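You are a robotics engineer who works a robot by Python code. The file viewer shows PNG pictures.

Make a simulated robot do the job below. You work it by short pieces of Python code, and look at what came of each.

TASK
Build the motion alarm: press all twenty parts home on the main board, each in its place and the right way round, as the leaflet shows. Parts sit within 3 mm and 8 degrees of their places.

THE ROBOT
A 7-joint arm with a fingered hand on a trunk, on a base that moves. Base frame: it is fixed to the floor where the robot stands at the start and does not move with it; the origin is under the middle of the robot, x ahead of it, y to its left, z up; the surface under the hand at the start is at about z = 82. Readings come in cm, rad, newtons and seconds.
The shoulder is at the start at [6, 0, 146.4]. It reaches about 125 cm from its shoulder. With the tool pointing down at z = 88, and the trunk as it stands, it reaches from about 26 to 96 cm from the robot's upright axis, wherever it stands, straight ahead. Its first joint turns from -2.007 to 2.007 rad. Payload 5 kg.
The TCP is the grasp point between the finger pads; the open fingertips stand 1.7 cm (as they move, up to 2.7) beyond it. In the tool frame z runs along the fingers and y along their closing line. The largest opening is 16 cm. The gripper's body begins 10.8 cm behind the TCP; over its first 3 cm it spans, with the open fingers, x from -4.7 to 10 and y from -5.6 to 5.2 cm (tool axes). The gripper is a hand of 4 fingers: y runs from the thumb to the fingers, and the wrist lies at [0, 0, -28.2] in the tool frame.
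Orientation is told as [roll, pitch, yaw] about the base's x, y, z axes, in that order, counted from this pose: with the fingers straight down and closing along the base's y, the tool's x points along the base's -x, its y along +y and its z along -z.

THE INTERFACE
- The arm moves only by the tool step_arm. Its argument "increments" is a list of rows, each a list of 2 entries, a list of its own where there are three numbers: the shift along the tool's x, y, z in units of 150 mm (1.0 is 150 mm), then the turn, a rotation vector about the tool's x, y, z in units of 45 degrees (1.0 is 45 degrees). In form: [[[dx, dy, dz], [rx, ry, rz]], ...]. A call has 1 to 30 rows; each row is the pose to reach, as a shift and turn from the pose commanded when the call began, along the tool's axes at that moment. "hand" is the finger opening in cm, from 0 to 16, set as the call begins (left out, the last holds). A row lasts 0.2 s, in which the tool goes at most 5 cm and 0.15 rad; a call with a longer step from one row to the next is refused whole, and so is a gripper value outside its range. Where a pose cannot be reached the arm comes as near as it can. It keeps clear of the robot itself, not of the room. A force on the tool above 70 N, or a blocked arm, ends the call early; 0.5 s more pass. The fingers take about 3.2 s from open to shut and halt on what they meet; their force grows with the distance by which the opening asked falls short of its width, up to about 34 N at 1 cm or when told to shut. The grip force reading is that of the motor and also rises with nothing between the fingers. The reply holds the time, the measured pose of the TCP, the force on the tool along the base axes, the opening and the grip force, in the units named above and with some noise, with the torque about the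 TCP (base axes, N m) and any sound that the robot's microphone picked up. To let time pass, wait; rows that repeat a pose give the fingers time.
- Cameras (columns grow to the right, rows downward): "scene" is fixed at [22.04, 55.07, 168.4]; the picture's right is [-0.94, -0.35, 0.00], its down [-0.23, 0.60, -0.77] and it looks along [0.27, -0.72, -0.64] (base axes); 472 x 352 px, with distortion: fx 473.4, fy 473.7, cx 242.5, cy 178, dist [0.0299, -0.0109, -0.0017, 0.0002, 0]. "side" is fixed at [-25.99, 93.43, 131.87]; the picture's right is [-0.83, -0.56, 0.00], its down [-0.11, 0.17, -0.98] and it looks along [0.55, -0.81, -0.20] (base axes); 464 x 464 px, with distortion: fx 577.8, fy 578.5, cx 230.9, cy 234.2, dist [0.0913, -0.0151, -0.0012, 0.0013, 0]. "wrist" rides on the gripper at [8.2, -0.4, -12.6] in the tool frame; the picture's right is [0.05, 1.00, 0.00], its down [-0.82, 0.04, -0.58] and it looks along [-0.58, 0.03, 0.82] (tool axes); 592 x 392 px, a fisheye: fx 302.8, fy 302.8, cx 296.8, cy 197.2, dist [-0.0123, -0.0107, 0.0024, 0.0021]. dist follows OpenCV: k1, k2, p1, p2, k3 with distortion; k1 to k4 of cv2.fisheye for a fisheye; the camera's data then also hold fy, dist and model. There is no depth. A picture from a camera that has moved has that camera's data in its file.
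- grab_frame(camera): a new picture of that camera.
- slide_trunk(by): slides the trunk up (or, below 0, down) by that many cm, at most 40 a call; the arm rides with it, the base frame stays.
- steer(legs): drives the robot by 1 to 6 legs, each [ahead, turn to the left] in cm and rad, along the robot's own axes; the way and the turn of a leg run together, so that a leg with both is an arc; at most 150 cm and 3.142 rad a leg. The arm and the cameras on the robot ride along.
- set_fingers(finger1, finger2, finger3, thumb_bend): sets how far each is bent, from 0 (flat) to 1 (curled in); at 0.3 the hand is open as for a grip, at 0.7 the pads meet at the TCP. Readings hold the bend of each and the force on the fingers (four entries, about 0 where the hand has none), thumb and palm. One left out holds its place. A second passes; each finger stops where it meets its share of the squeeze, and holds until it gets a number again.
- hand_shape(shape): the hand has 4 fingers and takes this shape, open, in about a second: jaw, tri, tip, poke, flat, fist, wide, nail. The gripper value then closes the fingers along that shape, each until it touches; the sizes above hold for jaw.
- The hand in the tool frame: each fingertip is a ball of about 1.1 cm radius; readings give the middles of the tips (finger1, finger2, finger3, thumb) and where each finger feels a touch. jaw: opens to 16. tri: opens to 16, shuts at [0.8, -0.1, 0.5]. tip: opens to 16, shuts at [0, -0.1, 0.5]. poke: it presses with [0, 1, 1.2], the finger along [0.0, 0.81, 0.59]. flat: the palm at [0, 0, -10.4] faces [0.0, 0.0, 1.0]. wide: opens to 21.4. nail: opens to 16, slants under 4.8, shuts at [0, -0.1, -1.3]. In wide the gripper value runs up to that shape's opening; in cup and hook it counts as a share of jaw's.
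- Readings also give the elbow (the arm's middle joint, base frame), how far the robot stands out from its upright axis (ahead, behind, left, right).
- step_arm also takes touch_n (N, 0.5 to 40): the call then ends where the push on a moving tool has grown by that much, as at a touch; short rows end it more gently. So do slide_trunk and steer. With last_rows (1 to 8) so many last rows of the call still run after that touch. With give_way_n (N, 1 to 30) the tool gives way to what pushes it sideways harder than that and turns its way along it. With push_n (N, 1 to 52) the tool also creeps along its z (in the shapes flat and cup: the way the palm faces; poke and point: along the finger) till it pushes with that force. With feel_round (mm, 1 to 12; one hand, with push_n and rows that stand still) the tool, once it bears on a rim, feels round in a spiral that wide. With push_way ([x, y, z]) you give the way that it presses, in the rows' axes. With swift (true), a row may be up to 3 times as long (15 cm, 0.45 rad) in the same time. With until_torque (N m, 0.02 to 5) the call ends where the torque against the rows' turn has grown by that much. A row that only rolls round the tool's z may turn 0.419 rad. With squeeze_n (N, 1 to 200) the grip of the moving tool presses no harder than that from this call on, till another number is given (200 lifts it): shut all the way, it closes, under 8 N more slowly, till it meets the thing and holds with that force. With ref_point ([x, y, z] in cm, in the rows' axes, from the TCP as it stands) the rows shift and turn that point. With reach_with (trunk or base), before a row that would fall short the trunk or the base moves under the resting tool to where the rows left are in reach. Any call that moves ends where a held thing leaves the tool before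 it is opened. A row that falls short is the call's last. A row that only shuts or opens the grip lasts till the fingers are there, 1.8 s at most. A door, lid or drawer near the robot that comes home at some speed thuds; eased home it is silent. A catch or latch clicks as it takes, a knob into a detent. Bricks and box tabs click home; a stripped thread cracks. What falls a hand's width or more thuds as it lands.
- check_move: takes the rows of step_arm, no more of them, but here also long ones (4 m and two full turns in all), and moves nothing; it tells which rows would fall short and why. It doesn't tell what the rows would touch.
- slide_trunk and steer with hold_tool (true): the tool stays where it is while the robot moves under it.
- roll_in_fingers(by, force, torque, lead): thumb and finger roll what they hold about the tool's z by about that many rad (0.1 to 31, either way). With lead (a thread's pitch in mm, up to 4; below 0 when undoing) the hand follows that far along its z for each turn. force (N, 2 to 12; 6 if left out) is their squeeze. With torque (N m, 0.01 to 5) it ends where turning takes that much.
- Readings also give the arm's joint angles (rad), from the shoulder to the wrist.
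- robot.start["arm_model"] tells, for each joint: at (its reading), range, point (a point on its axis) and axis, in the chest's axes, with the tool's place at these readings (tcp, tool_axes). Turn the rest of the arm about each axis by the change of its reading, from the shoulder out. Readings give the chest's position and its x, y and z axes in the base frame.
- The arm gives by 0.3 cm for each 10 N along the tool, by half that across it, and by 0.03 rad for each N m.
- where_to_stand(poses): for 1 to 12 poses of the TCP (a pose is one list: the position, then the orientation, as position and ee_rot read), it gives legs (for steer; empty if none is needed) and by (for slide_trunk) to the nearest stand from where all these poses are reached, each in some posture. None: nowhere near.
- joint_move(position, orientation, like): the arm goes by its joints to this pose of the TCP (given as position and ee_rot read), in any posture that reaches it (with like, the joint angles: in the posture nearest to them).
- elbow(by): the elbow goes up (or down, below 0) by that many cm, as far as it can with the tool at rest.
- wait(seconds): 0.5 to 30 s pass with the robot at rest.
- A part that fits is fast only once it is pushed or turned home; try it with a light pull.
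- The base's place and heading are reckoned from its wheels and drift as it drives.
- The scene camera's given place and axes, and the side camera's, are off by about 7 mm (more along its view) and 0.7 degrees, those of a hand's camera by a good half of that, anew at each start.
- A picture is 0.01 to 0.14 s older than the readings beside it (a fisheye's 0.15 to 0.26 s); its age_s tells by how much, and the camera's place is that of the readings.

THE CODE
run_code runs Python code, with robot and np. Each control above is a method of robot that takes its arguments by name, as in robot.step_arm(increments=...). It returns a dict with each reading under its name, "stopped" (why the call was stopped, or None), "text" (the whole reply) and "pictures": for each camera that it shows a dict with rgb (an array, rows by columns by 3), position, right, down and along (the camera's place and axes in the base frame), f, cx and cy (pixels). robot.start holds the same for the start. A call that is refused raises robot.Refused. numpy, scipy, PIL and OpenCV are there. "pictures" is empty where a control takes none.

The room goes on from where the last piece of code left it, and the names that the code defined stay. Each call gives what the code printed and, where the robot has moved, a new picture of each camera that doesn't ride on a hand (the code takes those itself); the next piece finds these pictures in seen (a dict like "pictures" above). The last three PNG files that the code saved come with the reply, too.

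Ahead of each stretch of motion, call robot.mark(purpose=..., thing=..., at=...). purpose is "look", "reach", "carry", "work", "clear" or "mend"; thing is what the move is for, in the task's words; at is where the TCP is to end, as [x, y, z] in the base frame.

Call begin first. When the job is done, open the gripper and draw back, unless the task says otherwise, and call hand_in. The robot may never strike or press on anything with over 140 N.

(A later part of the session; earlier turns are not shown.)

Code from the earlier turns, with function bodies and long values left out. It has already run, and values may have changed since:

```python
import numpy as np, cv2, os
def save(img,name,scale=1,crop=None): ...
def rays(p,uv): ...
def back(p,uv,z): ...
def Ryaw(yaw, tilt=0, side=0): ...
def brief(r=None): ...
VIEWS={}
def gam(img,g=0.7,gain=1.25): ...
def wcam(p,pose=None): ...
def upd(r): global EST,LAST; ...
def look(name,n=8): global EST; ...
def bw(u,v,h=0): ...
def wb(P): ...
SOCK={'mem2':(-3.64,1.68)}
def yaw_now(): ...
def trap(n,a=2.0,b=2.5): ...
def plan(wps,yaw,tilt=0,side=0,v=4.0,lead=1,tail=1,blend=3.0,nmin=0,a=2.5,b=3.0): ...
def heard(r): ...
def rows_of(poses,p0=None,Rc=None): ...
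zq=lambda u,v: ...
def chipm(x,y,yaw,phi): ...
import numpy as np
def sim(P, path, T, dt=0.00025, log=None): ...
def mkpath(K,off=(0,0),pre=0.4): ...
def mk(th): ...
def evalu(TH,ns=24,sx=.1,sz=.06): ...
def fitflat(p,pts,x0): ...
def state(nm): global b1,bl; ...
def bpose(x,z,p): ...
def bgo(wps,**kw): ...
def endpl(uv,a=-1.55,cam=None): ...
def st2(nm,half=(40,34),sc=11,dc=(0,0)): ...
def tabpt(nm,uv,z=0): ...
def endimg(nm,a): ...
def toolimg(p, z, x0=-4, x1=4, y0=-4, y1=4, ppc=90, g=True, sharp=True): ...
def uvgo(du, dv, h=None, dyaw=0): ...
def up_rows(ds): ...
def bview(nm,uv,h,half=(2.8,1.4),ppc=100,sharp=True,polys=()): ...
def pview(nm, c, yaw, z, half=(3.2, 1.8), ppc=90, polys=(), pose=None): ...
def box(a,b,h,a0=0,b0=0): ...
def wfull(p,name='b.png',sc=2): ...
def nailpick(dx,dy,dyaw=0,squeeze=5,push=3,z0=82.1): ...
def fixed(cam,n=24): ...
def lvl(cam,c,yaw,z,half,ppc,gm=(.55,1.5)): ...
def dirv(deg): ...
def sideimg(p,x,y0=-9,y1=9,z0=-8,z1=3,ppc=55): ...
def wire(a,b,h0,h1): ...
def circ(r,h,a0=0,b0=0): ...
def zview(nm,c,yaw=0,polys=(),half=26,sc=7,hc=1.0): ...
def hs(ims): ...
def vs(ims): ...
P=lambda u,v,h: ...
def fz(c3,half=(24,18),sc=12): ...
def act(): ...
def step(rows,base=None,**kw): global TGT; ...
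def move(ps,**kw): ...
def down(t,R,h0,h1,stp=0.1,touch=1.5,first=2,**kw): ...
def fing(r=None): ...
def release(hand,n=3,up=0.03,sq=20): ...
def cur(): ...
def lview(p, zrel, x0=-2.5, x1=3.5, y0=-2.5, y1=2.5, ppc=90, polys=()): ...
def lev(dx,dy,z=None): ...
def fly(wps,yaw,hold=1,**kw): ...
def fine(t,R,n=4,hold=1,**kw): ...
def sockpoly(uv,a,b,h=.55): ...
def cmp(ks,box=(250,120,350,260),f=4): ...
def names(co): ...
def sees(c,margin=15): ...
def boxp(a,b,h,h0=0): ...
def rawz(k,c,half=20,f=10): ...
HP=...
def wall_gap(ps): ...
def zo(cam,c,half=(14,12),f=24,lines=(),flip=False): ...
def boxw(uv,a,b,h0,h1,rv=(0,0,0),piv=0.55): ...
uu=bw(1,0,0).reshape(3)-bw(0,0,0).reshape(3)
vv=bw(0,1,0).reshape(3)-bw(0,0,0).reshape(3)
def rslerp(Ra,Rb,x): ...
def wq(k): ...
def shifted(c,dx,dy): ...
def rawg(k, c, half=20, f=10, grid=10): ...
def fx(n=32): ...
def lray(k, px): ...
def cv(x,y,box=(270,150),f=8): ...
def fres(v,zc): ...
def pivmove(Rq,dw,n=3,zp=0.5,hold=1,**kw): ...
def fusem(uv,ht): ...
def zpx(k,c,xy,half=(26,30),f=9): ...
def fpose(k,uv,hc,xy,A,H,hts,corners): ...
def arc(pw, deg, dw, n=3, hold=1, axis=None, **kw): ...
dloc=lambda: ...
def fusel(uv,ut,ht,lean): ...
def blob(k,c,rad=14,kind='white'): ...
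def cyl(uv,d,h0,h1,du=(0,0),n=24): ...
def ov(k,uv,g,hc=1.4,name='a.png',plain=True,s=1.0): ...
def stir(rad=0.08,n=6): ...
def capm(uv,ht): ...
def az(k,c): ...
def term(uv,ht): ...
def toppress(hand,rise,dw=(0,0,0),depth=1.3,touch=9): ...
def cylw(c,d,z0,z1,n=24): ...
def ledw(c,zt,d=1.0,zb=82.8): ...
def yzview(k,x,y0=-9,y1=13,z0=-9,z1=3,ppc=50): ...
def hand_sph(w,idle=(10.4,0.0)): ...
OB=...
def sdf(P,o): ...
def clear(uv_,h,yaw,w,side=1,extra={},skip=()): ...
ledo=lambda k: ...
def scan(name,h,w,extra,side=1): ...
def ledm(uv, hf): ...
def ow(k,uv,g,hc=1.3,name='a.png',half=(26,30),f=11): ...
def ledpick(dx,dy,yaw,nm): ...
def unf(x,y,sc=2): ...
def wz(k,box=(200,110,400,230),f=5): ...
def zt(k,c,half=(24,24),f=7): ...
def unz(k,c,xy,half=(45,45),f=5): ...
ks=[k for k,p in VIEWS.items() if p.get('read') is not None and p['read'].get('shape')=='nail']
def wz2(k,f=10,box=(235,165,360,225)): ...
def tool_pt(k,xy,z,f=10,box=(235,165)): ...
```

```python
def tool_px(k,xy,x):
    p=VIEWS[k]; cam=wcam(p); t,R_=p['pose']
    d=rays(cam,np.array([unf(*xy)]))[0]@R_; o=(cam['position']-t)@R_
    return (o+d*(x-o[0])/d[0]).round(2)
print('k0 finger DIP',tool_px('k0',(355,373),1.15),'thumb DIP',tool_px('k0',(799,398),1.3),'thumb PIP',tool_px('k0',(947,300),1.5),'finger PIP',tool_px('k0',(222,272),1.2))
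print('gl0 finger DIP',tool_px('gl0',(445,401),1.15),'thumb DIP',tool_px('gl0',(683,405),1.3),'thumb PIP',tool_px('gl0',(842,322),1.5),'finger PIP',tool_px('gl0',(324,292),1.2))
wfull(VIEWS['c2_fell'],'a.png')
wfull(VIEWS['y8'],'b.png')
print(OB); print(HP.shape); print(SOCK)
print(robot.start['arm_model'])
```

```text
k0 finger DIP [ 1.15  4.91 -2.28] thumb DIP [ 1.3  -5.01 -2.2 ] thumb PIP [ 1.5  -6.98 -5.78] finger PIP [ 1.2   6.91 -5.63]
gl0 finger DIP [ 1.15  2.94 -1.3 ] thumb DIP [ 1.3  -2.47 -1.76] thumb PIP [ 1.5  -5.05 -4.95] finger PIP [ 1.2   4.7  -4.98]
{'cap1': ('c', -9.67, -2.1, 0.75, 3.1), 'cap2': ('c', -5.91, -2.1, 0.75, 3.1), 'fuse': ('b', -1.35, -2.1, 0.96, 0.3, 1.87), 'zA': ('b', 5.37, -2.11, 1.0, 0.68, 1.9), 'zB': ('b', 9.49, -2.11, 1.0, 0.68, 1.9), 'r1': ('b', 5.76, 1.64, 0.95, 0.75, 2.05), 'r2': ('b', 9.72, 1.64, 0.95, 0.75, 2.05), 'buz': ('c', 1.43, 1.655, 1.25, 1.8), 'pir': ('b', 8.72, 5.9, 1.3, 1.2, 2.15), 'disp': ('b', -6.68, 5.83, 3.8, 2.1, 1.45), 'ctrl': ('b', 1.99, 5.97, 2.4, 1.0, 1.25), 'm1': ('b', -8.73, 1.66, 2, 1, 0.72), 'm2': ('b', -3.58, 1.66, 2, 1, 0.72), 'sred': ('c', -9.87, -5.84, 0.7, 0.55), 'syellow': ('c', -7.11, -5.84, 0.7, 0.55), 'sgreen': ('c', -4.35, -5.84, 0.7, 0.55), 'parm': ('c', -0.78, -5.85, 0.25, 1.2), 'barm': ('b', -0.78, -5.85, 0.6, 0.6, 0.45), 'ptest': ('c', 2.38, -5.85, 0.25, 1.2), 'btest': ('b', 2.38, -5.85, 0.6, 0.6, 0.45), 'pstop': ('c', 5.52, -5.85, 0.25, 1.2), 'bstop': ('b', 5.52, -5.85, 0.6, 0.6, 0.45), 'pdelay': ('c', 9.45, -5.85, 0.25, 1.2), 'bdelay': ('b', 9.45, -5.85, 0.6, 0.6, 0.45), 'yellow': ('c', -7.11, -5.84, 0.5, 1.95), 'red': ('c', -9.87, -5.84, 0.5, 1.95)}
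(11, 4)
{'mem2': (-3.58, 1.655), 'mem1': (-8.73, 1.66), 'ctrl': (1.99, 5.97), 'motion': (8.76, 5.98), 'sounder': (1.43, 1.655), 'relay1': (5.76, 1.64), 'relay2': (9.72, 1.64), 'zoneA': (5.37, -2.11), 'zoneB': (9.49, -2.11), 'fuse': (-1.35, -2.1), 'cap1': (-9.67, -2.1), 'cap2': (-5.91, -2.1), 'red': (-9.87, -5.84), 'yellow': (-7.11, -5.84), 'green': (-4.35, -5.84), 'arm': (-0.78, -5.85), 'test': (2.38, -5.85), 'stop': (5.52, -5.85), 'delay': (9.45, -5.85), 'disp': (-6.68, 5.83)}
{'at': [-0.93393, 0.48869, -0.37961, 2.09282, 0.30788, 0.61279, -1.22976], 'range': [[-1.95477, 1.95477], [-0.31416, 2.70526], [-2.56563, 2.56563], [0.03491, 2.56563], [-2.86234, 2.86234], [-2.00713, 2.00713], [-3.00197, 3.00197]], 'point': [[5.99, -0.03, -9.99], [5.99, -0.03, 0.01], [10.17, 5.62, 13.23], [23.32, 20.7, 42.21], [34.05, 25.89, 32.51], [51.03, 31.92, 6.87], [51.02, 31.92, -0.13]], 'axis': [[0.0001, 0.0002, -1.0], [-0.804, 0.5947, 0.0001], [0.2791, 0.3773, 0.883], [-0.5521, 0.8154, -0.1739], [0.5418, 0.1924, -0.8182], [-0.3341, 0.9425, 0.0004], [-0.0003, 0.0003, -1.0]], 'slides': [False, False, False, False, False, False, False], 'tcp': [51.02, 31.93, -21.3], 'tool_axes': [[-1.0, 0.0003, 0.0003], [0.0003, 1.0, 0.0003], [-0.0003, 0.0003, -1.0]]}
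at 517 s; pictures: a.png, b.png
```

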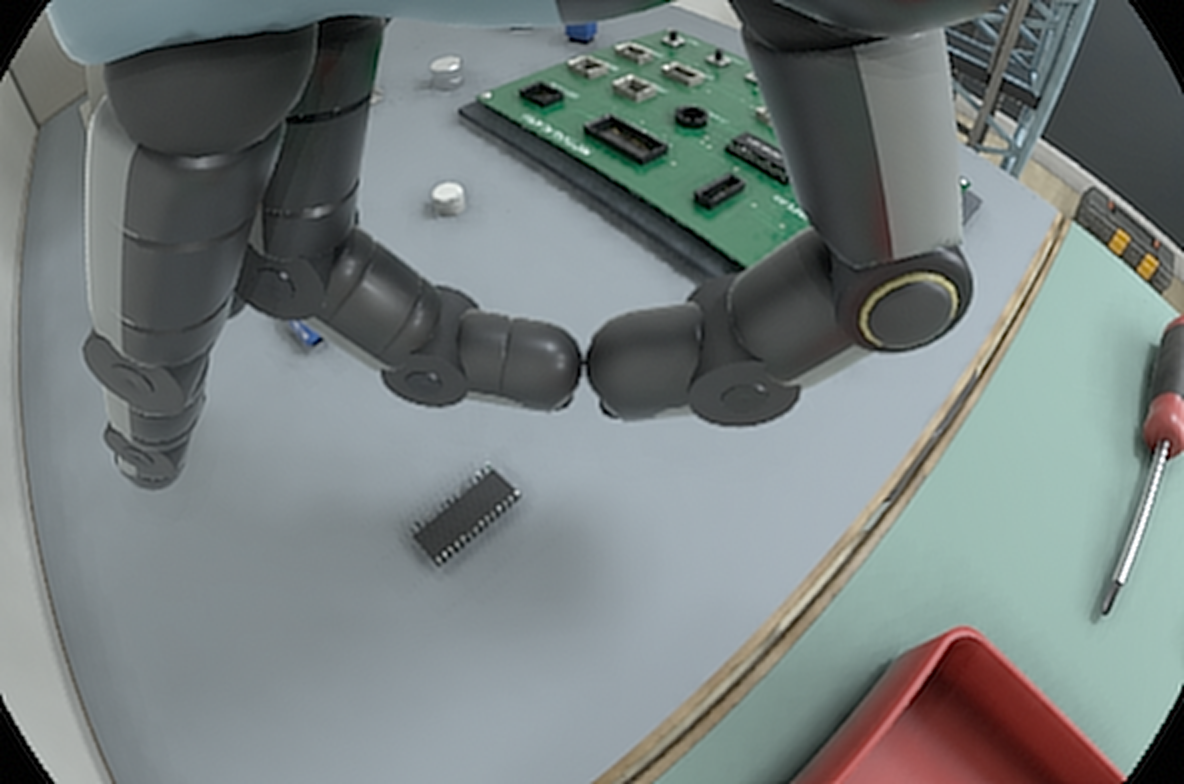

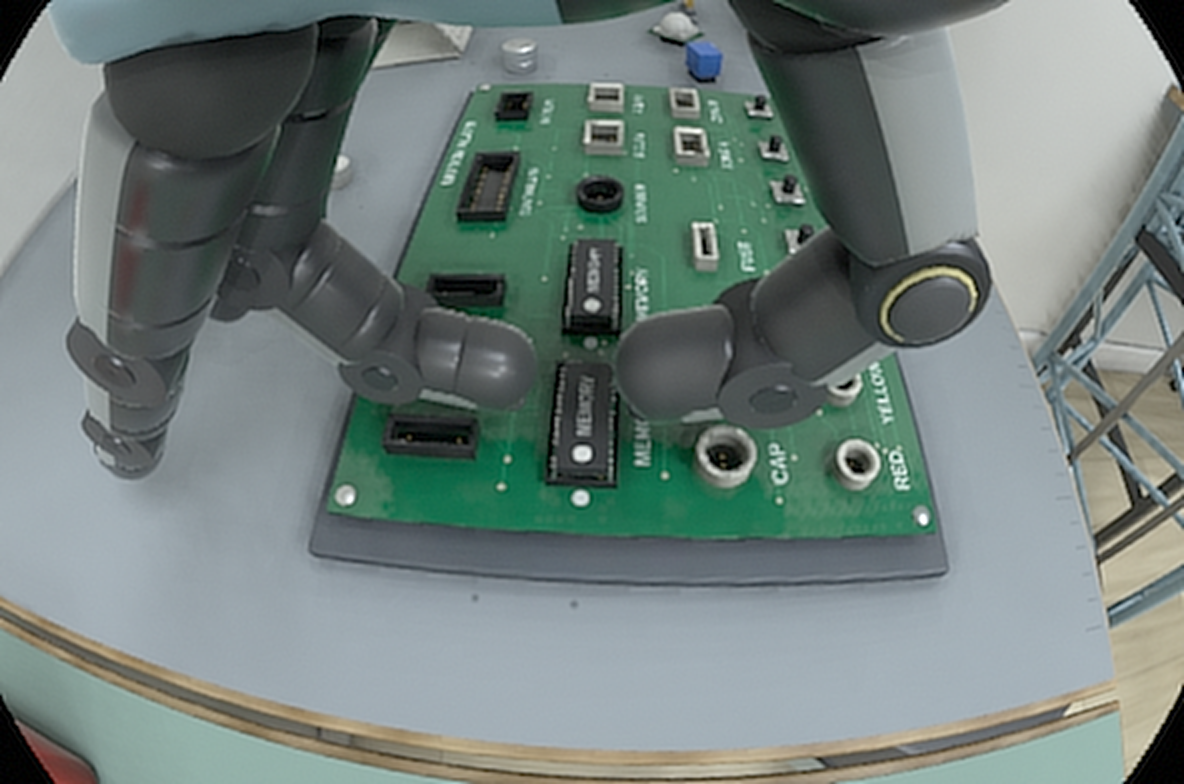

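```python
def body_pts():
    S=[]
    for x in(-4.7,0,5,10):
        for y in(-5.6,-2.8,0,2.6,5.2):
            for z in(-10.8,-13.8): S.append([x,y,z,0.1])
    return np.array(S)
def nail_sph(w,idle=(10.4,0.0)):
    s=(w-2.89)/2; S=[]
    def cap_(a,b,r,n=10): S.extend([list(np.array(a)+(np.array(b)-a)*x)+[r] for x in np.linspace(0,1,n)])
    ft=np.array([0,2.48+s*1.08,-1.22]); fd=np.array([0,4.91+s*1.05,-2.28]); fp=np.array([0,6.91+s*.8,-5.63])
    tt=np.array([0,-2.81-s*1.0,-1.4]); td=np.array([0,-5.01-s*.92,-2.2]); tp=np.array([0,-6.98-s*.6,-5.78])
    cap_(ft,fd,.97); cap_(fd,fp,1.0); cap_(tt,td,1.22); cap_(td,tp,1.22)
    for c,rr,hw in((fd,1.0,1.15),(td,1.2,1.3),(tp,1.4,1.5)):
        for a in np.linspace(0,2*np.pi,16,endpoint=False):
            for x in(-hw+.1,-hw/2,hw/2,hw-.1): S.append([x,c[1]+(rr-.1)*np.cos(a),c[2]+(rr-.1)*np.sin(a),.1])
    for x in(-.35,.35): S.append([x,ft[1]-.43,-.05,.05]); S.append([x,tt[1]+.8,-.05,.05])
    for x in(-3,3): cap_([x,idle[0],idle[1]],[x,idle[0]+.3,idle[1]-2.6],1.0); cap_([x,idle[0]+.3,idle[1]-2.6],[x,8.5,-6.5],1.1)
    return np.array(S)
ENV={'pcb':('b',0,0,12,8.5,0),'plate':('b',0,0,12.9,9.4,-.9),'table':('b',0,20,80,36.8,-1.86),'rail':('b',28.9,-9.45,9,1.2,-0.88),'holder':('b',29.55,-4.33,1.1,.49,-1.06)}
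def clr(t,R_,S,skip=(),extra={},n=3):
    W=S[:,:3]@R_.T+t; d=W-np.array([48.52,-8.36,83.76]); P=np.c_[d@uu,d@vv,d[:,2]]
    o=[]
    for k,ob in {**OB,**ENV,**extra}.items():
        if k in skip: continue
        e=sdf(P,ob)-S[:,3]; i=e.argmin(); o.append((round(float(e[i]),2),k,S[i,:3].round(1).tolist()))
    return sorted(o)[:n]
print(wb(np.array([36.97,-35.91,82.7])),wb(np.array([33.83,-27.53,82.88])),wb(np.array([30.46,-40.5,82.88])),wb(np.array([26.89,-24.98,81.9])),wb(np.array([23.58,-37.91,81.9])))
G=bw(*SOCK['green'],1.4).reshape(3); S=np.vstack([hand_sph(0.9),body_pts()])
for tilt in(-37,-25,37,25):
    print('tilt',tilt)
    for yaw in range(10,111,10):
        R_=Ryaw(yaw,tilt,4); t=G-R_@[0,0,.52]
        print('  ',yaw,clr(t,R_,S,skip=('sgreen','pcb'),n=2))
print(Ryaw(0,30,0).round(2))
```

```text
[29.55896108 -4.31378582 -1.05573468] [22.22635196 -9.4437803  -0.87573468] [35.62698215 -9.47395251 -0.87573468] [ 21.48700876 -16.80037405  -1.85573468] [ 34.83394389 -16.7824127   -1.85573468]
tilt -37
   10 [(-0.76, 'yellow', [0.0, 2.2, -0.2]), (0.07, 'fuse', [-1.2, -3.8, -1.2])]
   20 [(-0.52, 'yellow', [0.0, 2.4, -0.5]), (-0.1, 'fuse', [-1.2, -3.8, -1.2])]
   30 [(-0.18, 'yellow', [0.0, 2.4, -0.5]), (0.14, 'fuse', [-0.6, -3.6, -0.8])]
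   40 [(0.0, 'cap2', [-1.2, -2.0, -2.4]), (0.2, 'yellow', [-1.0, 2.4, -1.0])]
   50 [(-0.21, 'cap2', [-1.2, -2.0, -2.4]), (0.6, 'yellow', [-1.0, 2.3, -1.3])]
   60 [(-0.8, 'cap2', [0.0, -3.2, -2.1]), (0.87, 'plate', [-0.4, -1.9, 1.8])]
   70 [(-1.03, 'cap2', [0.0, -3.2, -2.1]), (0.87, 'plate', [-0.4, -1.9, 1.8])]
   80 [(-1.04, 'cap2', [0.0, -2.8, -1.6]), (0.87, 'plate', [-0.4, -1.9, 1.8])]
   90 [(-0.84, 'cap2', [0.0, -3.2, -2.1]), (0.45, 'cap1', [-1.4, -4.9, -3.7])]
   100 [(-0.39, 'cap2', [0.6, -3.6, -0.8]), (0.26, 'cap1', [0.0, -4.3, -3.5])]
   110 [(-0.23, 'cap2', [1.2, -3.6, -0.8]), (-0.09, 'yellow', [-1.2, -1.8, -1.2])]
tilt -25
   10 [(-0.6, 'yellow', [0.0, 2.2, -0.2]), (0.21, 'syellow', [0.0, 1.4, 0.6])]
   20 [(-0.3, 'yellow', [0.0, 2.2, -0.2]), (-0.0, 'fuse', [-1.2, -3.6, -0.8])]
   30 [(0.05, 'yellow', [0.0, 2.2, -0.2]), (0.2, 'fuse', [-0.6, -3.6, -0.8])]
   40 [(0.41, 'yellow', [0.0, 2.2, -0.2]), (0.42, 'fuse', [0.0, -2.6, -1.3])]
   50 [(0.21, 'cap2', [-1.2, -2.0, -2.4]), (0.66, 'fuse', [0.0, -2.5, -1.0])]
   60 [(-0.32, 'cap2', [0.0, -3.2, -2.1]), (0.79, 'plate', [-0.4, -1.9, 1.8])]
   70 [(-0.73, 'cap2', [0.0, -3.2, -2.1]), (0.79, 'plate', [-0.4, -1.9, 1.8])]
   80 [(-0.93, 'cap2', [0.0, -2.8, -1.6]), (0.79, 'plate', [-0.4, -1.9, 1.8])]
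   90 [(-0.86, 'cap2', [0.0, -2.8, -1.6]), (0.79, 'plate', [-0.4, -1.9, 1.8])]
   100 [(-0.51, 'cap2', [0.0, -2.8, -1.6]), (0.58, 'yellow', [-1.2, -1.8, -1.2])]
   110 [(-0.33, 'cap2', [1.2, -3.6, -0.8]), (0.27, 'yellow', [-1.2, -1.8, -1.2])]
tilt 37
   10 [(0.06, 'parm', [1.2, -3.2, -0.6]), (0.06, 'yellow', [0.0, 1.6, 0.3])]
   20 [(0.26, 'parm', [1.2, -2.8, -0.5]), (0.27, 'yellow', [0.0, 1.4, 0.6])]
   30 [(0.49, 'yellow', [0.0, 1.4, 0.6]), (0.54, 'syellow', [0.0, 1.4, 0.6])]
   40 [(0.72, 'yellow', [0.0, 1.4, 0.6]), (0.73, 'fuse', [0.0, -2.5, -1.0])]
   50 [(0.41, 'fuse', [0.0, -2.6, -1.3]), (0.87, 'plate', [0.4, -1.9, 1.8])]
   60 [(0.04, 'fuse', [1.2, -3.8, -1.2]), (0.87, 'plate', [0.4, -1.9, 1.8])]
   70 [(-0.1, 'fuse', [1.2, -3.8, -1.2]), (0.65, 'cap2', [-1.2, -3.2, -0.6])]
   80 [(0.12, 'cap2', [-1.2, -3.6, -0.8]), (0.33, 'fuse', [1.2, -3.9, -1.6])]
   90 [(-0.23, 'cap2', [-1.2, -3.6, -0.8]), (0.79, 'fuse', [0.0, -2.8, -1.6])]
   100 [(-0.47, 'cap2', [-0.6, -3.6, -0.8]), (0.72, 'syellow', [-0.4, -1.9, 1.8])]
   110 [(-1.0, 'cap2', [0.0, -3.2, -2.1]), (0.36, 'syellow', [-0.4, -1.9, 1.8])]
tilt 25
   10 [(-0.01, 'yellow', [0.0, 1.9, 0.1]), (0.21, 'syellow', [0.0, 1.4, 0.6])]
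   20 [(0.26, 'yellow', [0.0, 1.4, 0.6]), (0.36, 'syellow', [0.0, 1.4, 0.6])]
   30 [(0.48, 'yellow', [0.0, 1.4, 0.6]), (0.54, 'syellow', [0.0, 1.4, 0.6])]
   40 [(0.65, 'fuse', [0.0, -2.5, -1.0]), (0.72, 'yellow', [0.0, 1.4, 0.6])]
   50 [(0.42, 'fuse', [0.0, -2.6, -1.3]), (0.79, 'plate', [0.4, -1.9, 1.8])]
   60 [(0.19, 'fuse', [0.6, -3.6, -0.8]), (0.79, 'plate', [0.4, -1.9, 1.8])]
   70 [(0.05, 'fuse', [1.2, -3.6, -0.8]), (0.37, 'cap2', [-1.2, -3.2, -0.6])]
   80 [(-0.19, 'cap2', [-1.2, -3.6, -0.8]), (0.63, 'fuse', [1.2, -3.8, -1.2])]
   90 [(-0.33, 'cap2', [-1.2, -3.6, -0.8]), (0.79, 'plate', [0.4, -1.9, 1.8])]
   100 [(-0.65, 'cap2', [0.0, -2.8, -1.6]), (0.79, 'plate', [0.4, -1.9, 1.8])]
   110 [(-0.93, 'cap2', [0.0, -2.8, -1.6]), (0.56, 'syellow', [-0.4, -1.9, 1.8])]
[[-0.87  0.    0.5 ]
 [ 0.    1.    0.  ]
 [-0.5   0.   -0.87]]
at 517 s; pictures: none, as the robot has not moved
```

```python
p=VIEWS['gl0']
# LED position, corrected by the offset of the rail holes in this view
off=np.mean([np.array([33.83,-27.53])-[33.63,-27.59],np.array([33.0,-30.8])-[32.86,-30.9],np.array([32.15,-34.0])-[32.04,-33.97],np.array([31.3,-37.26])-[31.19,-37.24]],0); print(off)
c=np.array([26.949,-36.539])
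fl=c+np.array([0.0,0])+ (-0.31)*np.array([0,1])+(-0.02)*np.array([-1,0])   # flange underside centre
ax=np.array([np.cos(np.radians(108.5)),np.sin(np.radians(108.5))])
LC=fl+0.6*ax+off; print('grip point',LC)
for yaw in(108,115,-72):
  for side in(0,-3,-6,-9,3):
    o=[]
    for w in(1.3,0.6,0):
        R_=Ryaw(yaw,0,side); S=nail_sph(w,(12.4,-1.4)); t=np.r_[LC,81.9]
        W=S[:,:3]@R_.T+t; low=(W[:,2]-S[:,3])[np.abs(S[:,1])<6].min(); t[2]+=81.9-low
        o.append(clr(t,R_,S,skip=('table',),n=1)[0][:2])
    print(yaw,side,o)
Hc=np.array([36.97,-35.91,83.2])
for tilt in(-40,-45,-50):
    R_=Ryaw(75.6,tilt,4)
    for w,idle in((1.6,(12.4,-1.4)),(0.55,(12.4,-1.4)),(0.55,(10.2,0.1))):
        print(tilt,w,clr(Hc+[0.12,.45,0]-R_@[0,0,.52],R_,np.vstack([hand_sph(w,idle),body_pts()]),n=3))
```

```text
[0.14   0.0275]
grip point [ 26.91861721 -36.25250581]
108 0 [(-0.21, 'rail'), (-0.1, 'rail'), (-0.01, 'rail')]
108 -3 [(0.05, 'rail'), (0.14, 'rail'), (0.21, 'rail')]
108 -6 [(0.29, 'rail'), (0.36, 'rail'), (0.42, 'rail')]
108 -9 [(0.53, 'rail'), (0.58, 'rail'), (0.63, 'rail')]
108 3 [(-0.35, 'rail'), (-0.26, 'rail'), (-0.18, 'rail')]
115 0 [(-0.1, 'rail'), (-0.0, 'rail'), (0.02, 'rail')]
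115 -3 [(0.16, 'rail'), (0.24, 'rail'), (0.24, 'rail')]
115 -6 [(0.41, 'rail'), (0.47, 'rail'), (0.45, 'rail')]
115 -9 [(0.64, 'rail'), (0.69, 'rail'), (0.66, 'rail')]
115 3 [(-0.26, 'rail'), (-0.17, 'rail'), (-0.1, 'rail')]
-72 0 [(0.13, 'rail'), (0.28, 'rail'), (0.3, 'rail')]
-72 -3 [(-0.0, 'rail'), (0.12, 'rail'), (0.15, 'rail')]
-72 -6 [(-0.14, 'rail'), (-0.04, 'rail'), (-0.01, 'rail')]
-72 -9 [(-0.29, 'rail'), (-0.21, 'rail'), (-0.16, 'rail')]
-72 3 [(0.38, 'rail'), (0.5, 'rail'), (0.51, 'rail')]
-40 1.6 [(-0.1, 'table', [-0.4, -2.2, 1.8]), (0.27, 'holder', [0.0, 1.7, 0.6]), (0.53, 'rail', [-1.0, 3.9, -0.5])]
-40 0.55 [(-0.2, 'holder', [0.0, 1.2, 0.6]), (-0.09, 'table', [-0.4, -1.7, 1.8]), (0.72, 'rail', [-1.0, 3.7, -0.7])]
-40 0.55 [(-0.86, 'table', [-3.0, 10.2, 0.1]), (-0.2, 'holder', [0.0, 1.2, 0.6]), (0.72, 'rail', [-1.0, 3.7, -0.7])]
-45 1.6 [(-0.06, 'table', [-0.4, -2.2, 1.8]), (0.27, 'holder', [0.0, 1.7, 0.6]), (0.39, 'rail', [-1.0, 3.9, -0.5])]
-45 0.55 [(-0.2, 'holder', [0.0, 1.2, 0.6]), (-0.04, 'table', [-0.4, -1.7, 1.8]), (0.59, 'rail', [-1.0, 3.7, -0.7])]
-45 0.55 [(-1.1, 'table', [-3.0, 10.2, 0.1]), (-0.2, 'holder', [0.0, 1.2, 0.6]), (0.59, 'rail', [-1.0, 3.7, -0.7])]
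-50 1.6 [(-0.31, 'table', [-3.0, 12.4, -1.4]), (0.26, 'rail', [-1.0, 3.9, -0.5]), (0.27, 'holder', [0.0, 1.7, 0.6])]
-50 0.55 [(-0.31, 'table', [-3.0, 12.4, -1.4]), (-0.2, 'holder', [0.0, 1.2, 0.6]), (0.46, 'rail', [-1.0, 3.7, -0.7])]
-50 0.55 [(-1.1, 'table', [-3.0, 10.2, 0.1]), (-0.2, 'holder', [0.0, 1.2, 0.6]), (0.46, 'rail', [-1.0, 3.7, -0.7])]
at 517 s; pictures: none, as the robot has not moved
```

```python
robot.mark(purpose="mend",thing="green LED",at=[26.92,-36.25,81.95])
r=upd(robot.hand_shape(shape='nail')); TGT=None; EST=None; brief(); fing()
r=fly([[27.3,-35.8,86.4],[26.92,-36.25,83.8]],108.5,side=-4,nmin=17,blend=1.5,hand=1.3,squeeze_n=20)
fing()
p=look('gl1',8)
save(lview(p,p['pose'][0][2]-82.4,-2.5,2.5,-3,3,ppc=130),'a.png'); wfull(p,'b.png'); print(p['pose'][0].round(2))
```

```text
t 517.4 pos [33.59, -29.57, 88.59] rpy [ 2.5  0.1 75.1] F [0.5, 1.2, -0.1] T [-0.03, 0.03, 0.0] w 15.98 g 0.0 stop None
[[3.07, 12.47, -1.39], [0.02, 8.42, 0.85], [-2.97, 12.56, -1.44], [0.02, -8.47, 0.74]] [0.1, 0.1, 0.0, 0.1, 0.0, 0.1] None
17 rows; gaps [42.1 21.1 16.5] | every row is in reach
t 521.5 pos [26.88, -36.37, 83.71] rpy [ -4.   -0.2 108.3] F [0.2, -0.1, 0.3] T [0.03, -0.02, 0.02] w 1.31 g 0.1 stop None
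[[2.97, 12.18, -1.33], [-0.1, 1.65, -1.21], [-2.97, 12.56, -1.44], [0.02, -1.9, -1.42]] [0.1, 0.0, 0.0, 0.0, 0.0, 0.0] None
[ 26.85 -36.33  83.79]
at 522 s; pictures: scene, side, a.png, b.png
```

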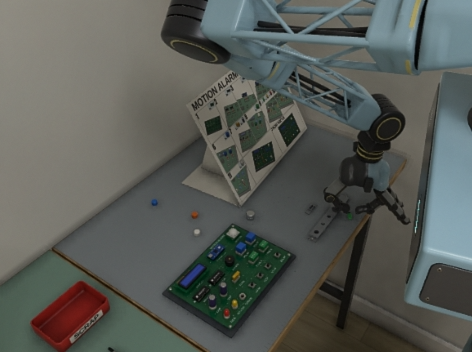

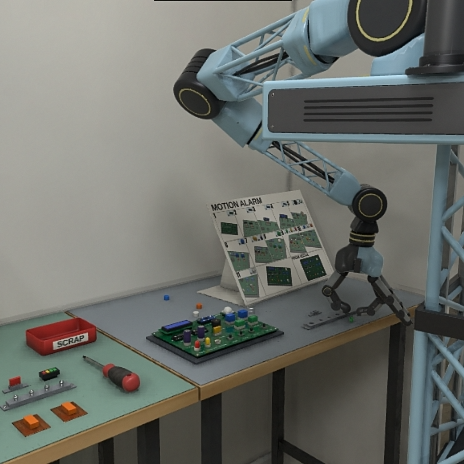

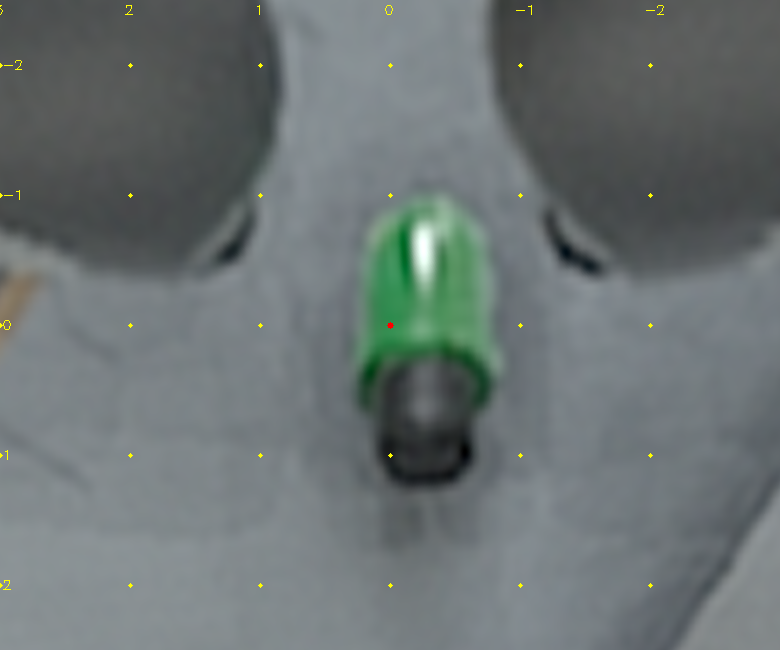

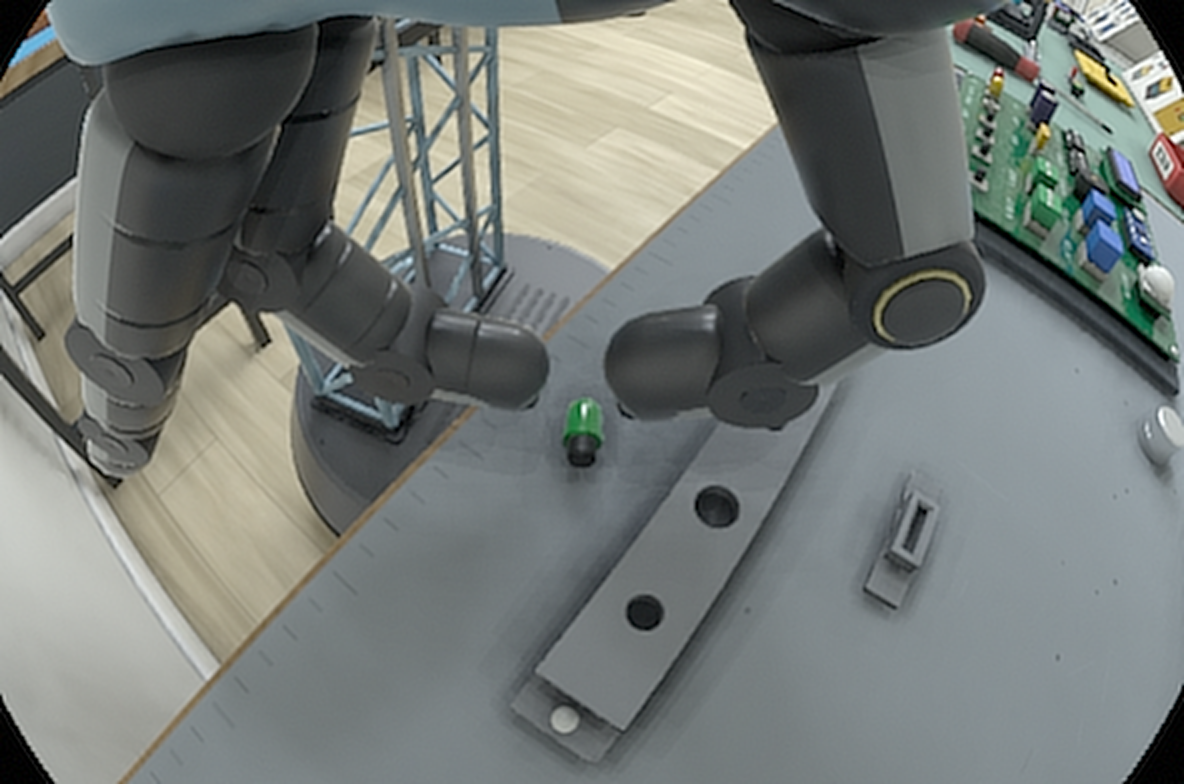

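```python
p=VIEWS['gl1']; cam=wcam(p)
for nm,xy,z in [('CB',(717,507),82.88),('LY',(645,612),82.88),('railedge',(660,497),82.88),('railend1',(536,672),82.88),('railend2',(622,730),82.88)]:
    print(nm,back(cam,np.array([unf(*xy)]),z).round(2))
print(lev(-0.1,-0.29,81.95))
def hold_model(c,ht,hb=0.25):
    P=[]
    def rect(a,b,h): return [(-a,-b,h),(a,-b,h),(a,b,h),(-a,b,h),(-a,-b,h)]
    return [rect(1.08,.49,ht),rect(2.08,.55,hb),rect(2.08,.55,0)]
save(vs([pview('gl1',np.array([37.0,-35.9]),75.6,82.7,half=(3.2,1.6),ppc=150),pview('gl1',np.array([37.0,-35.9]),75.6,82.7,half=(3.2,1.6),ppc=150,polys=hold_model(0,.82))]),'a.png')
```

```text
CB [[ 31.18 -37.42  82.88]]
LY [[ 30.34 -40.65  82.88]]
railedge [[ 29.73 -37.7   82.88]]
railend1 [[ 28.58 -42.89  82.88]]
railend2 [[ 30.8  -43.44  82.88]]
[ 27.09882189 -36.14738206  81.95      ]
at 522 s; pictures: a.png
```

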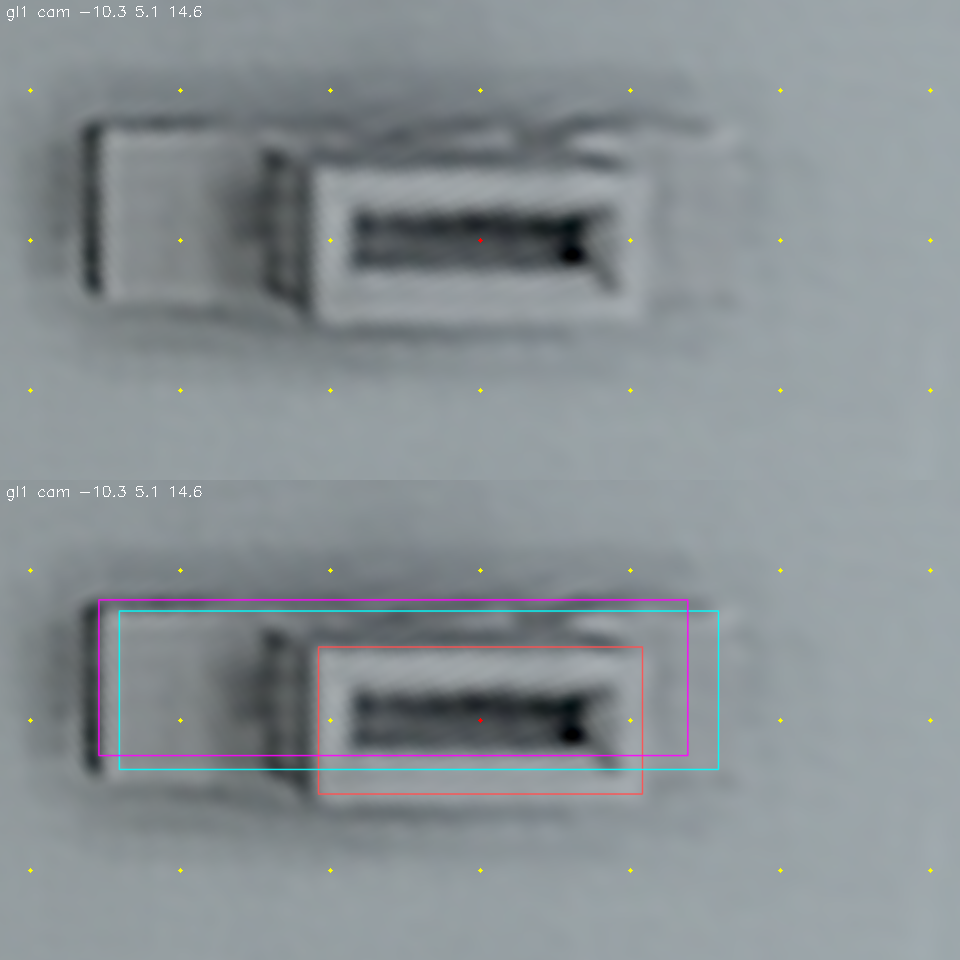

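```python
tq=lev(-0.1,-0.22,82.0); Rq=Ryaw(108.8,0,-5)
r=down(tq,Rq,82.5,81.6,stp=0.08,touch=1.5,first=3); fing()
p=look('gl2',6)
save(lview(p,p['pose'][0][2]-82.4,-2.5,2.5,-3,3,ppc=130),'a.png'); print(p['pose'][0].round(2))
```

```text
t 524.7 pos [27.04, -36.23, 81.86] rpy [ -4.9   0.2 108.9] F [0.2, 0.8, 1.4] T [-0.01, 0.04, 0.03] w 1.33 g 0.1 stop stopped in row 13: the force on the tool changed by as much as was asked; the commanded pose now lies on the row's line, as far along as the tool got
[0.0, 1.3, 0.1, 0.0, 0.1, 0.1] [None, [-0.05, 1.84, -0.16], None, None]
[[2.97, 12.27, -1.37], [-0.1, 1.65, -1.21], [-2.97, 12.56, -1.44], [0.02, -1.9, -1.42]] [0.0, 1.3, 0.1, 0.0, 0.1, 0.1] [None, [-0.05, 1.84, -0.16], None, None]
[ 26.99 -36.17  81.96]
at 525 s; pictures: scene, side, a.png
```

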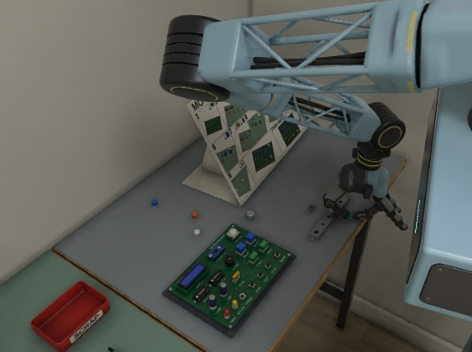

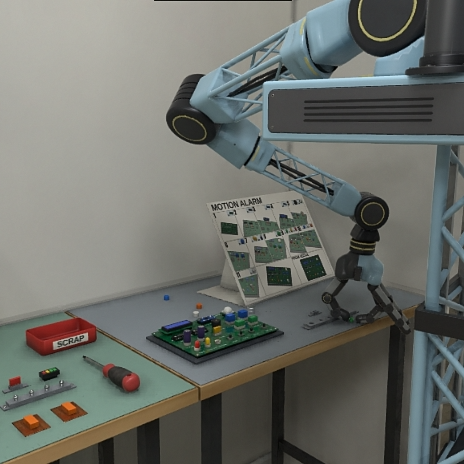

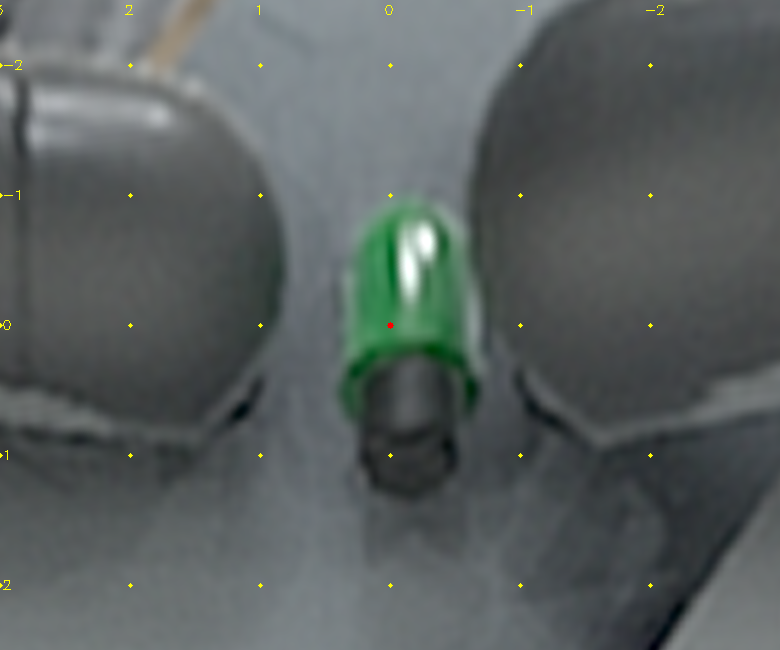

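```python
pa,Ra=cur()
q=pa+Ryaw(108.8)@np.array([0,-0.06,0])+[0,0,0.1]
r=move([(q,Ra)]*6,hand=0,squeeze_n=7); fing()
p=look('gl3',6)
save(lview(p,p['pose'][0][2]-82.4,-2.5,2.5,-3,3,ppc=130),'a.png'); print(p['pose'][0].round(2))
```

```text
t 526.4 pos [27.14, -36.22, 82.05] rpy [ -4.9   0.2 108.7] F [-1.5, 0.8, 1.3] T [-0.01, -0.02, 0.03] w 0.2 g 6.7 stop None
[[3.01, 10.77, -0.11], [0.06, 1.13, -1.26], [-3.02, 10.55, -0.09], [-0.02, -1.38, -1.3]] [0.1, 5.7, 0.0, 0.0, 5.7, 0.1] [None, [0.21, 0.43, -0.55], None, [0.17, -0.52, -0.47]]
[ 27.01 -36.16  82.07]
at 526 s; pictures: scene, side, a.png
```

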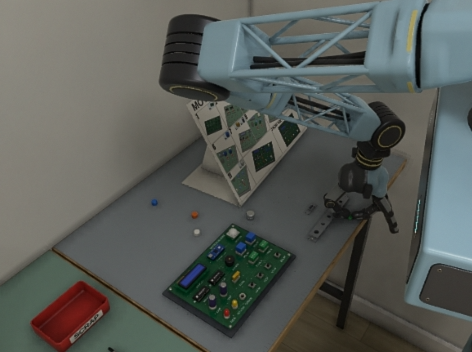

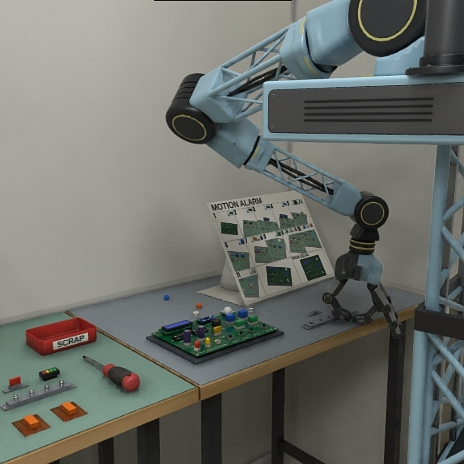

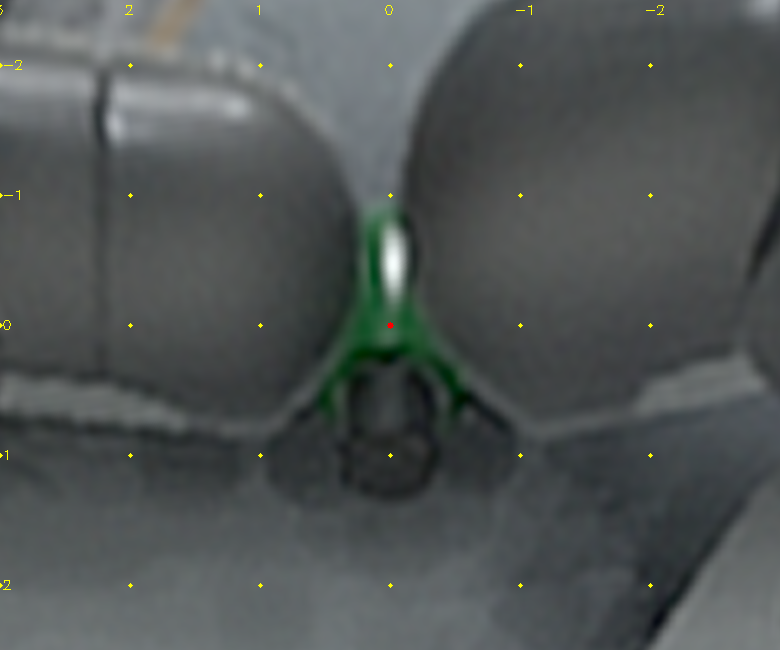

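```python
robot.mark(purpose="mend",thing="green LED",at=[36.95,-36.0,82.8])
r=step(up_rows([0.12,0.3,0.45,0.5,0.5])); brief(); fing()
p=look('gl4',6)
save(hs([wz(k,(255,170,345,240),7) for k in('gl3','gl4')]),'a.png'); print(p['pose'][0].round(2))
```

```text
t 527.5 pos [26.9, -36.21, 82.55] rpy [ -4.8   0.3 108.9] F [0.1, -0.9, 0.4] T [0.0, 0.03, -0.02] w 0.19 g 7.5 stop None
[[3.08, 9.78, 0.33], [0.0, 1.09, -1.12], [-3.02, 9.54, 0.46], [-0.02, -1.38, -1.3]] [0.0, 5.6, 0.0, 0.0, 5.7, 0.0] [None, [0.21, 0.27, -0.49], None, [0.19, -0.47, -0.51]]
[ 26.91 -36.17  82.54]
at 528 s; pictures: scene, side, a.png
```

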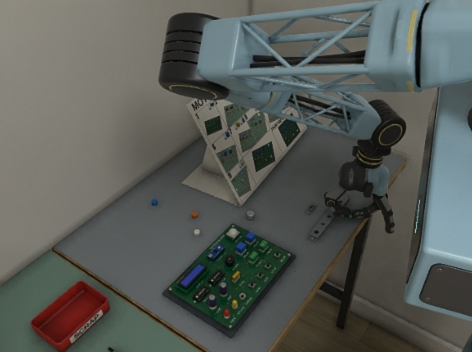

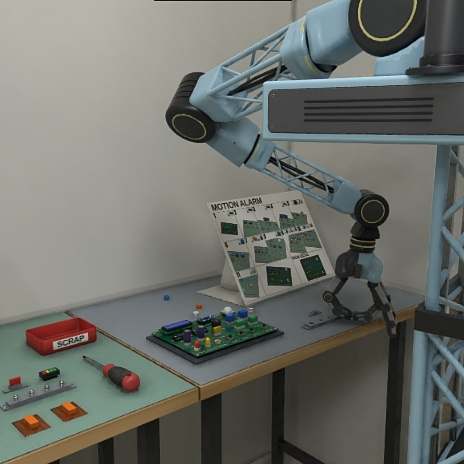

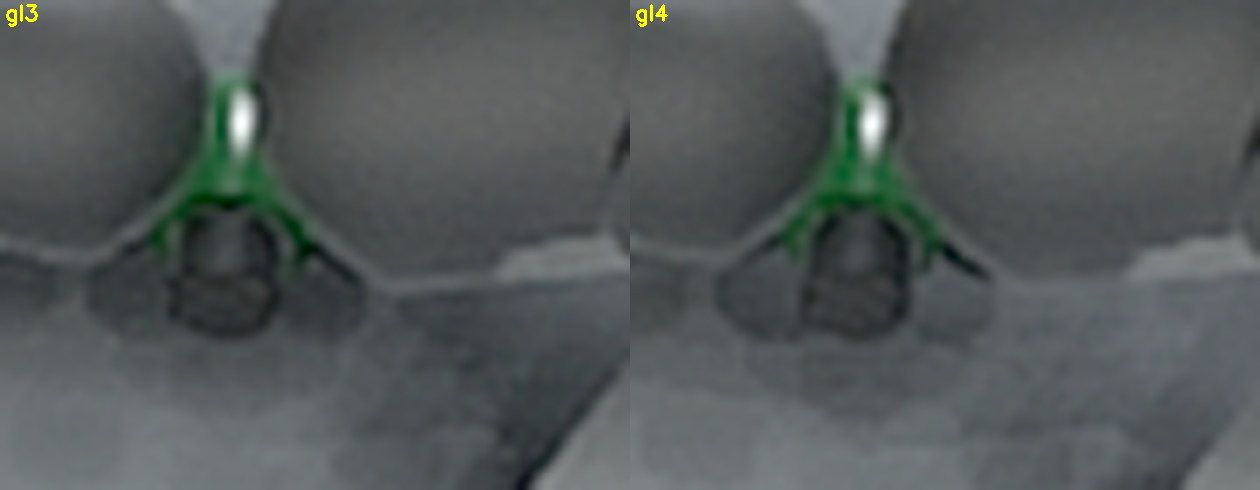

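```python
pa,_=cur()
r=fly([[pa[0]+0.2,pa[1],84.3],[35.5,-35.35,84.3],[37.18,-35.19,83.6]],75.6,side=2.5,v=2.2,blend=0.8)
fing()
p=look('gl5',8)
save(hs([lview(p,p['pose'][0][2]-82.68,-2.5,3.5,-2,2,ppc=150),lview(p,0.3*-1,-2.5,3.5,-2,2,ppc=150)]),'a.png'); print(p['pose'][0].round(2))
```

```text
9 rows; gaps [37.2 21.2 10.1] | every row is in reach
t 529.7 pos [37.32, -35.0, 83.51] rpy [ 2.4 -0.5 75.8] F [1.7, -0.3, -0.2] T [-0.04, 0.0, 0.02] w 0.18 g 7.0 stop None
[[3.05, 9.7, 0.4], [-0.06, 1.15, -1.22], [-3.04, 9.41, 0.51], [-0.02, -1.38, -1.3]] [0.0, 6.0, 0.1, 0.1, 6.4, 0.0] [None, [0.25, 0.3, -0.43], None, [0.18, -0.49, -0.41]]
[ 37.24 -34.93  83.53]
at 530 s; pictures: scene, side, a.png
```

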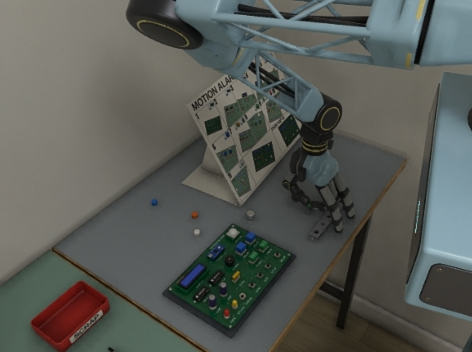

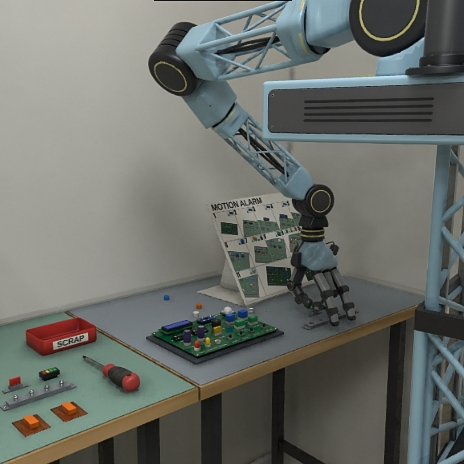

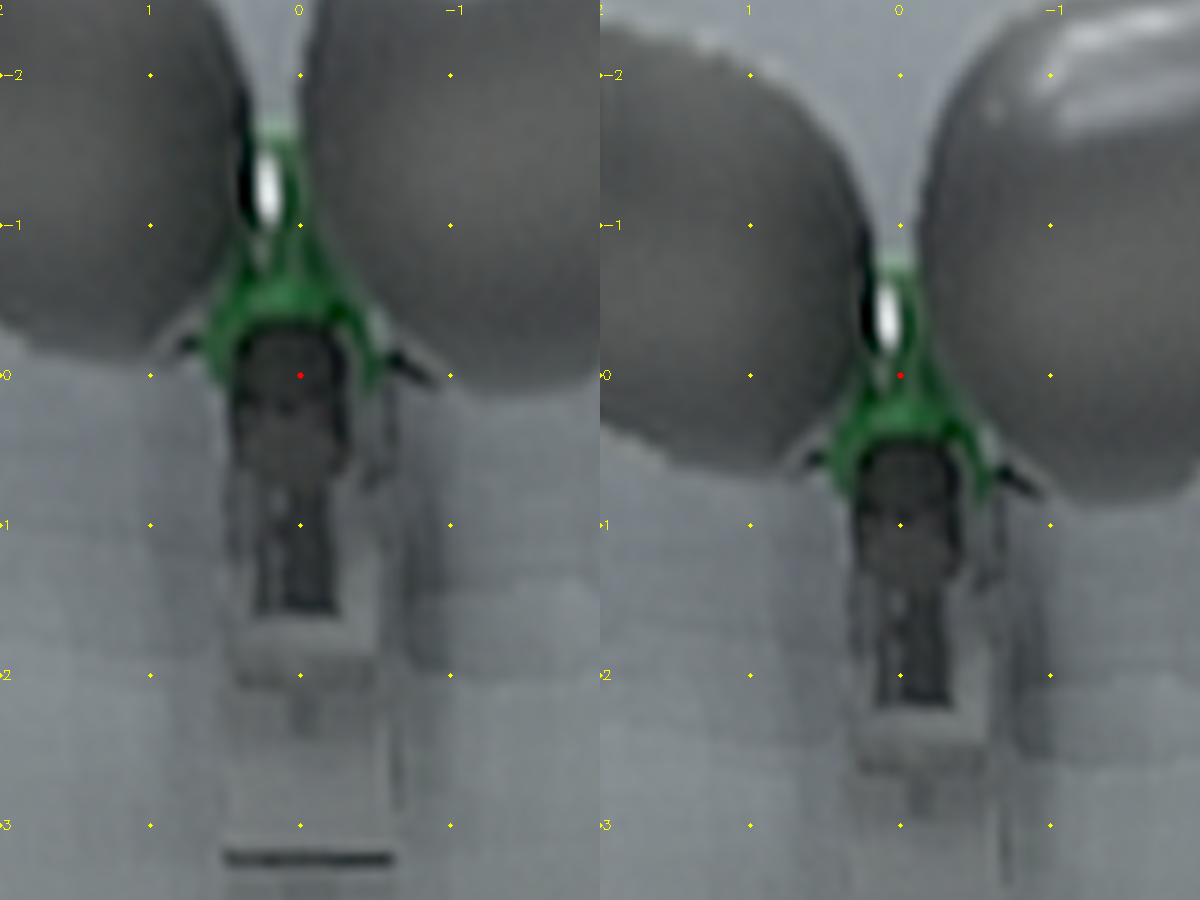

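```python
tq=lev(0.02,0.03,83.0); Rq=Ryaw(75.7,0,2.5)
r=down(tq,Rq,83.25,82.55,stp=0.07,touch=1.3,first=2); fing()
p=look('gl6',8)
save(hs([lview(p,p['pose'][0][2]-82.68,-2.5,3.5,-2,2,ppc=150),lview(p,0.3*-1,-2.5,3.5,-2,2,ppc=150)]),'a.png'); print(p['pose'][0].round(2))
```

```text
t 531.9 pos [37.19, -35.1, 82.92] rpy [ 2.7  0.2 75.9] F [0.0, 0.3, 1.3] T [0.04, 0.07, 0.01] w 0.18 g 6.5 stop stopped in row 9: the force on the tool changed by as much as was asked; the commanded pose now lies on the row's line, as far along as the tool got
[0.1, 5.9, 1.0, 0.0, 6.4, 0.0] [None, [0.14, 0.31, -0.4], [-3.03, 9.4, 1.4], [0.24, -0.49, -0.31]]
[[3.05, 9.7, 0.4], [-0.06, 1.15, -1.22], [-3.04, 9.41, 0.51], [-0.02, -1.38, -1.3]] [0.1, 5.9, 1.0, 0.0, 6.4, 0.0] [None, [0.14, 0.31, -0.4], [-3.03, 9.4, 1.4], [0.24, -0.49, -0.31]]
[ 37.21 -35.05  82.93]
at 532 s; pictures: scene, side, a.png
```

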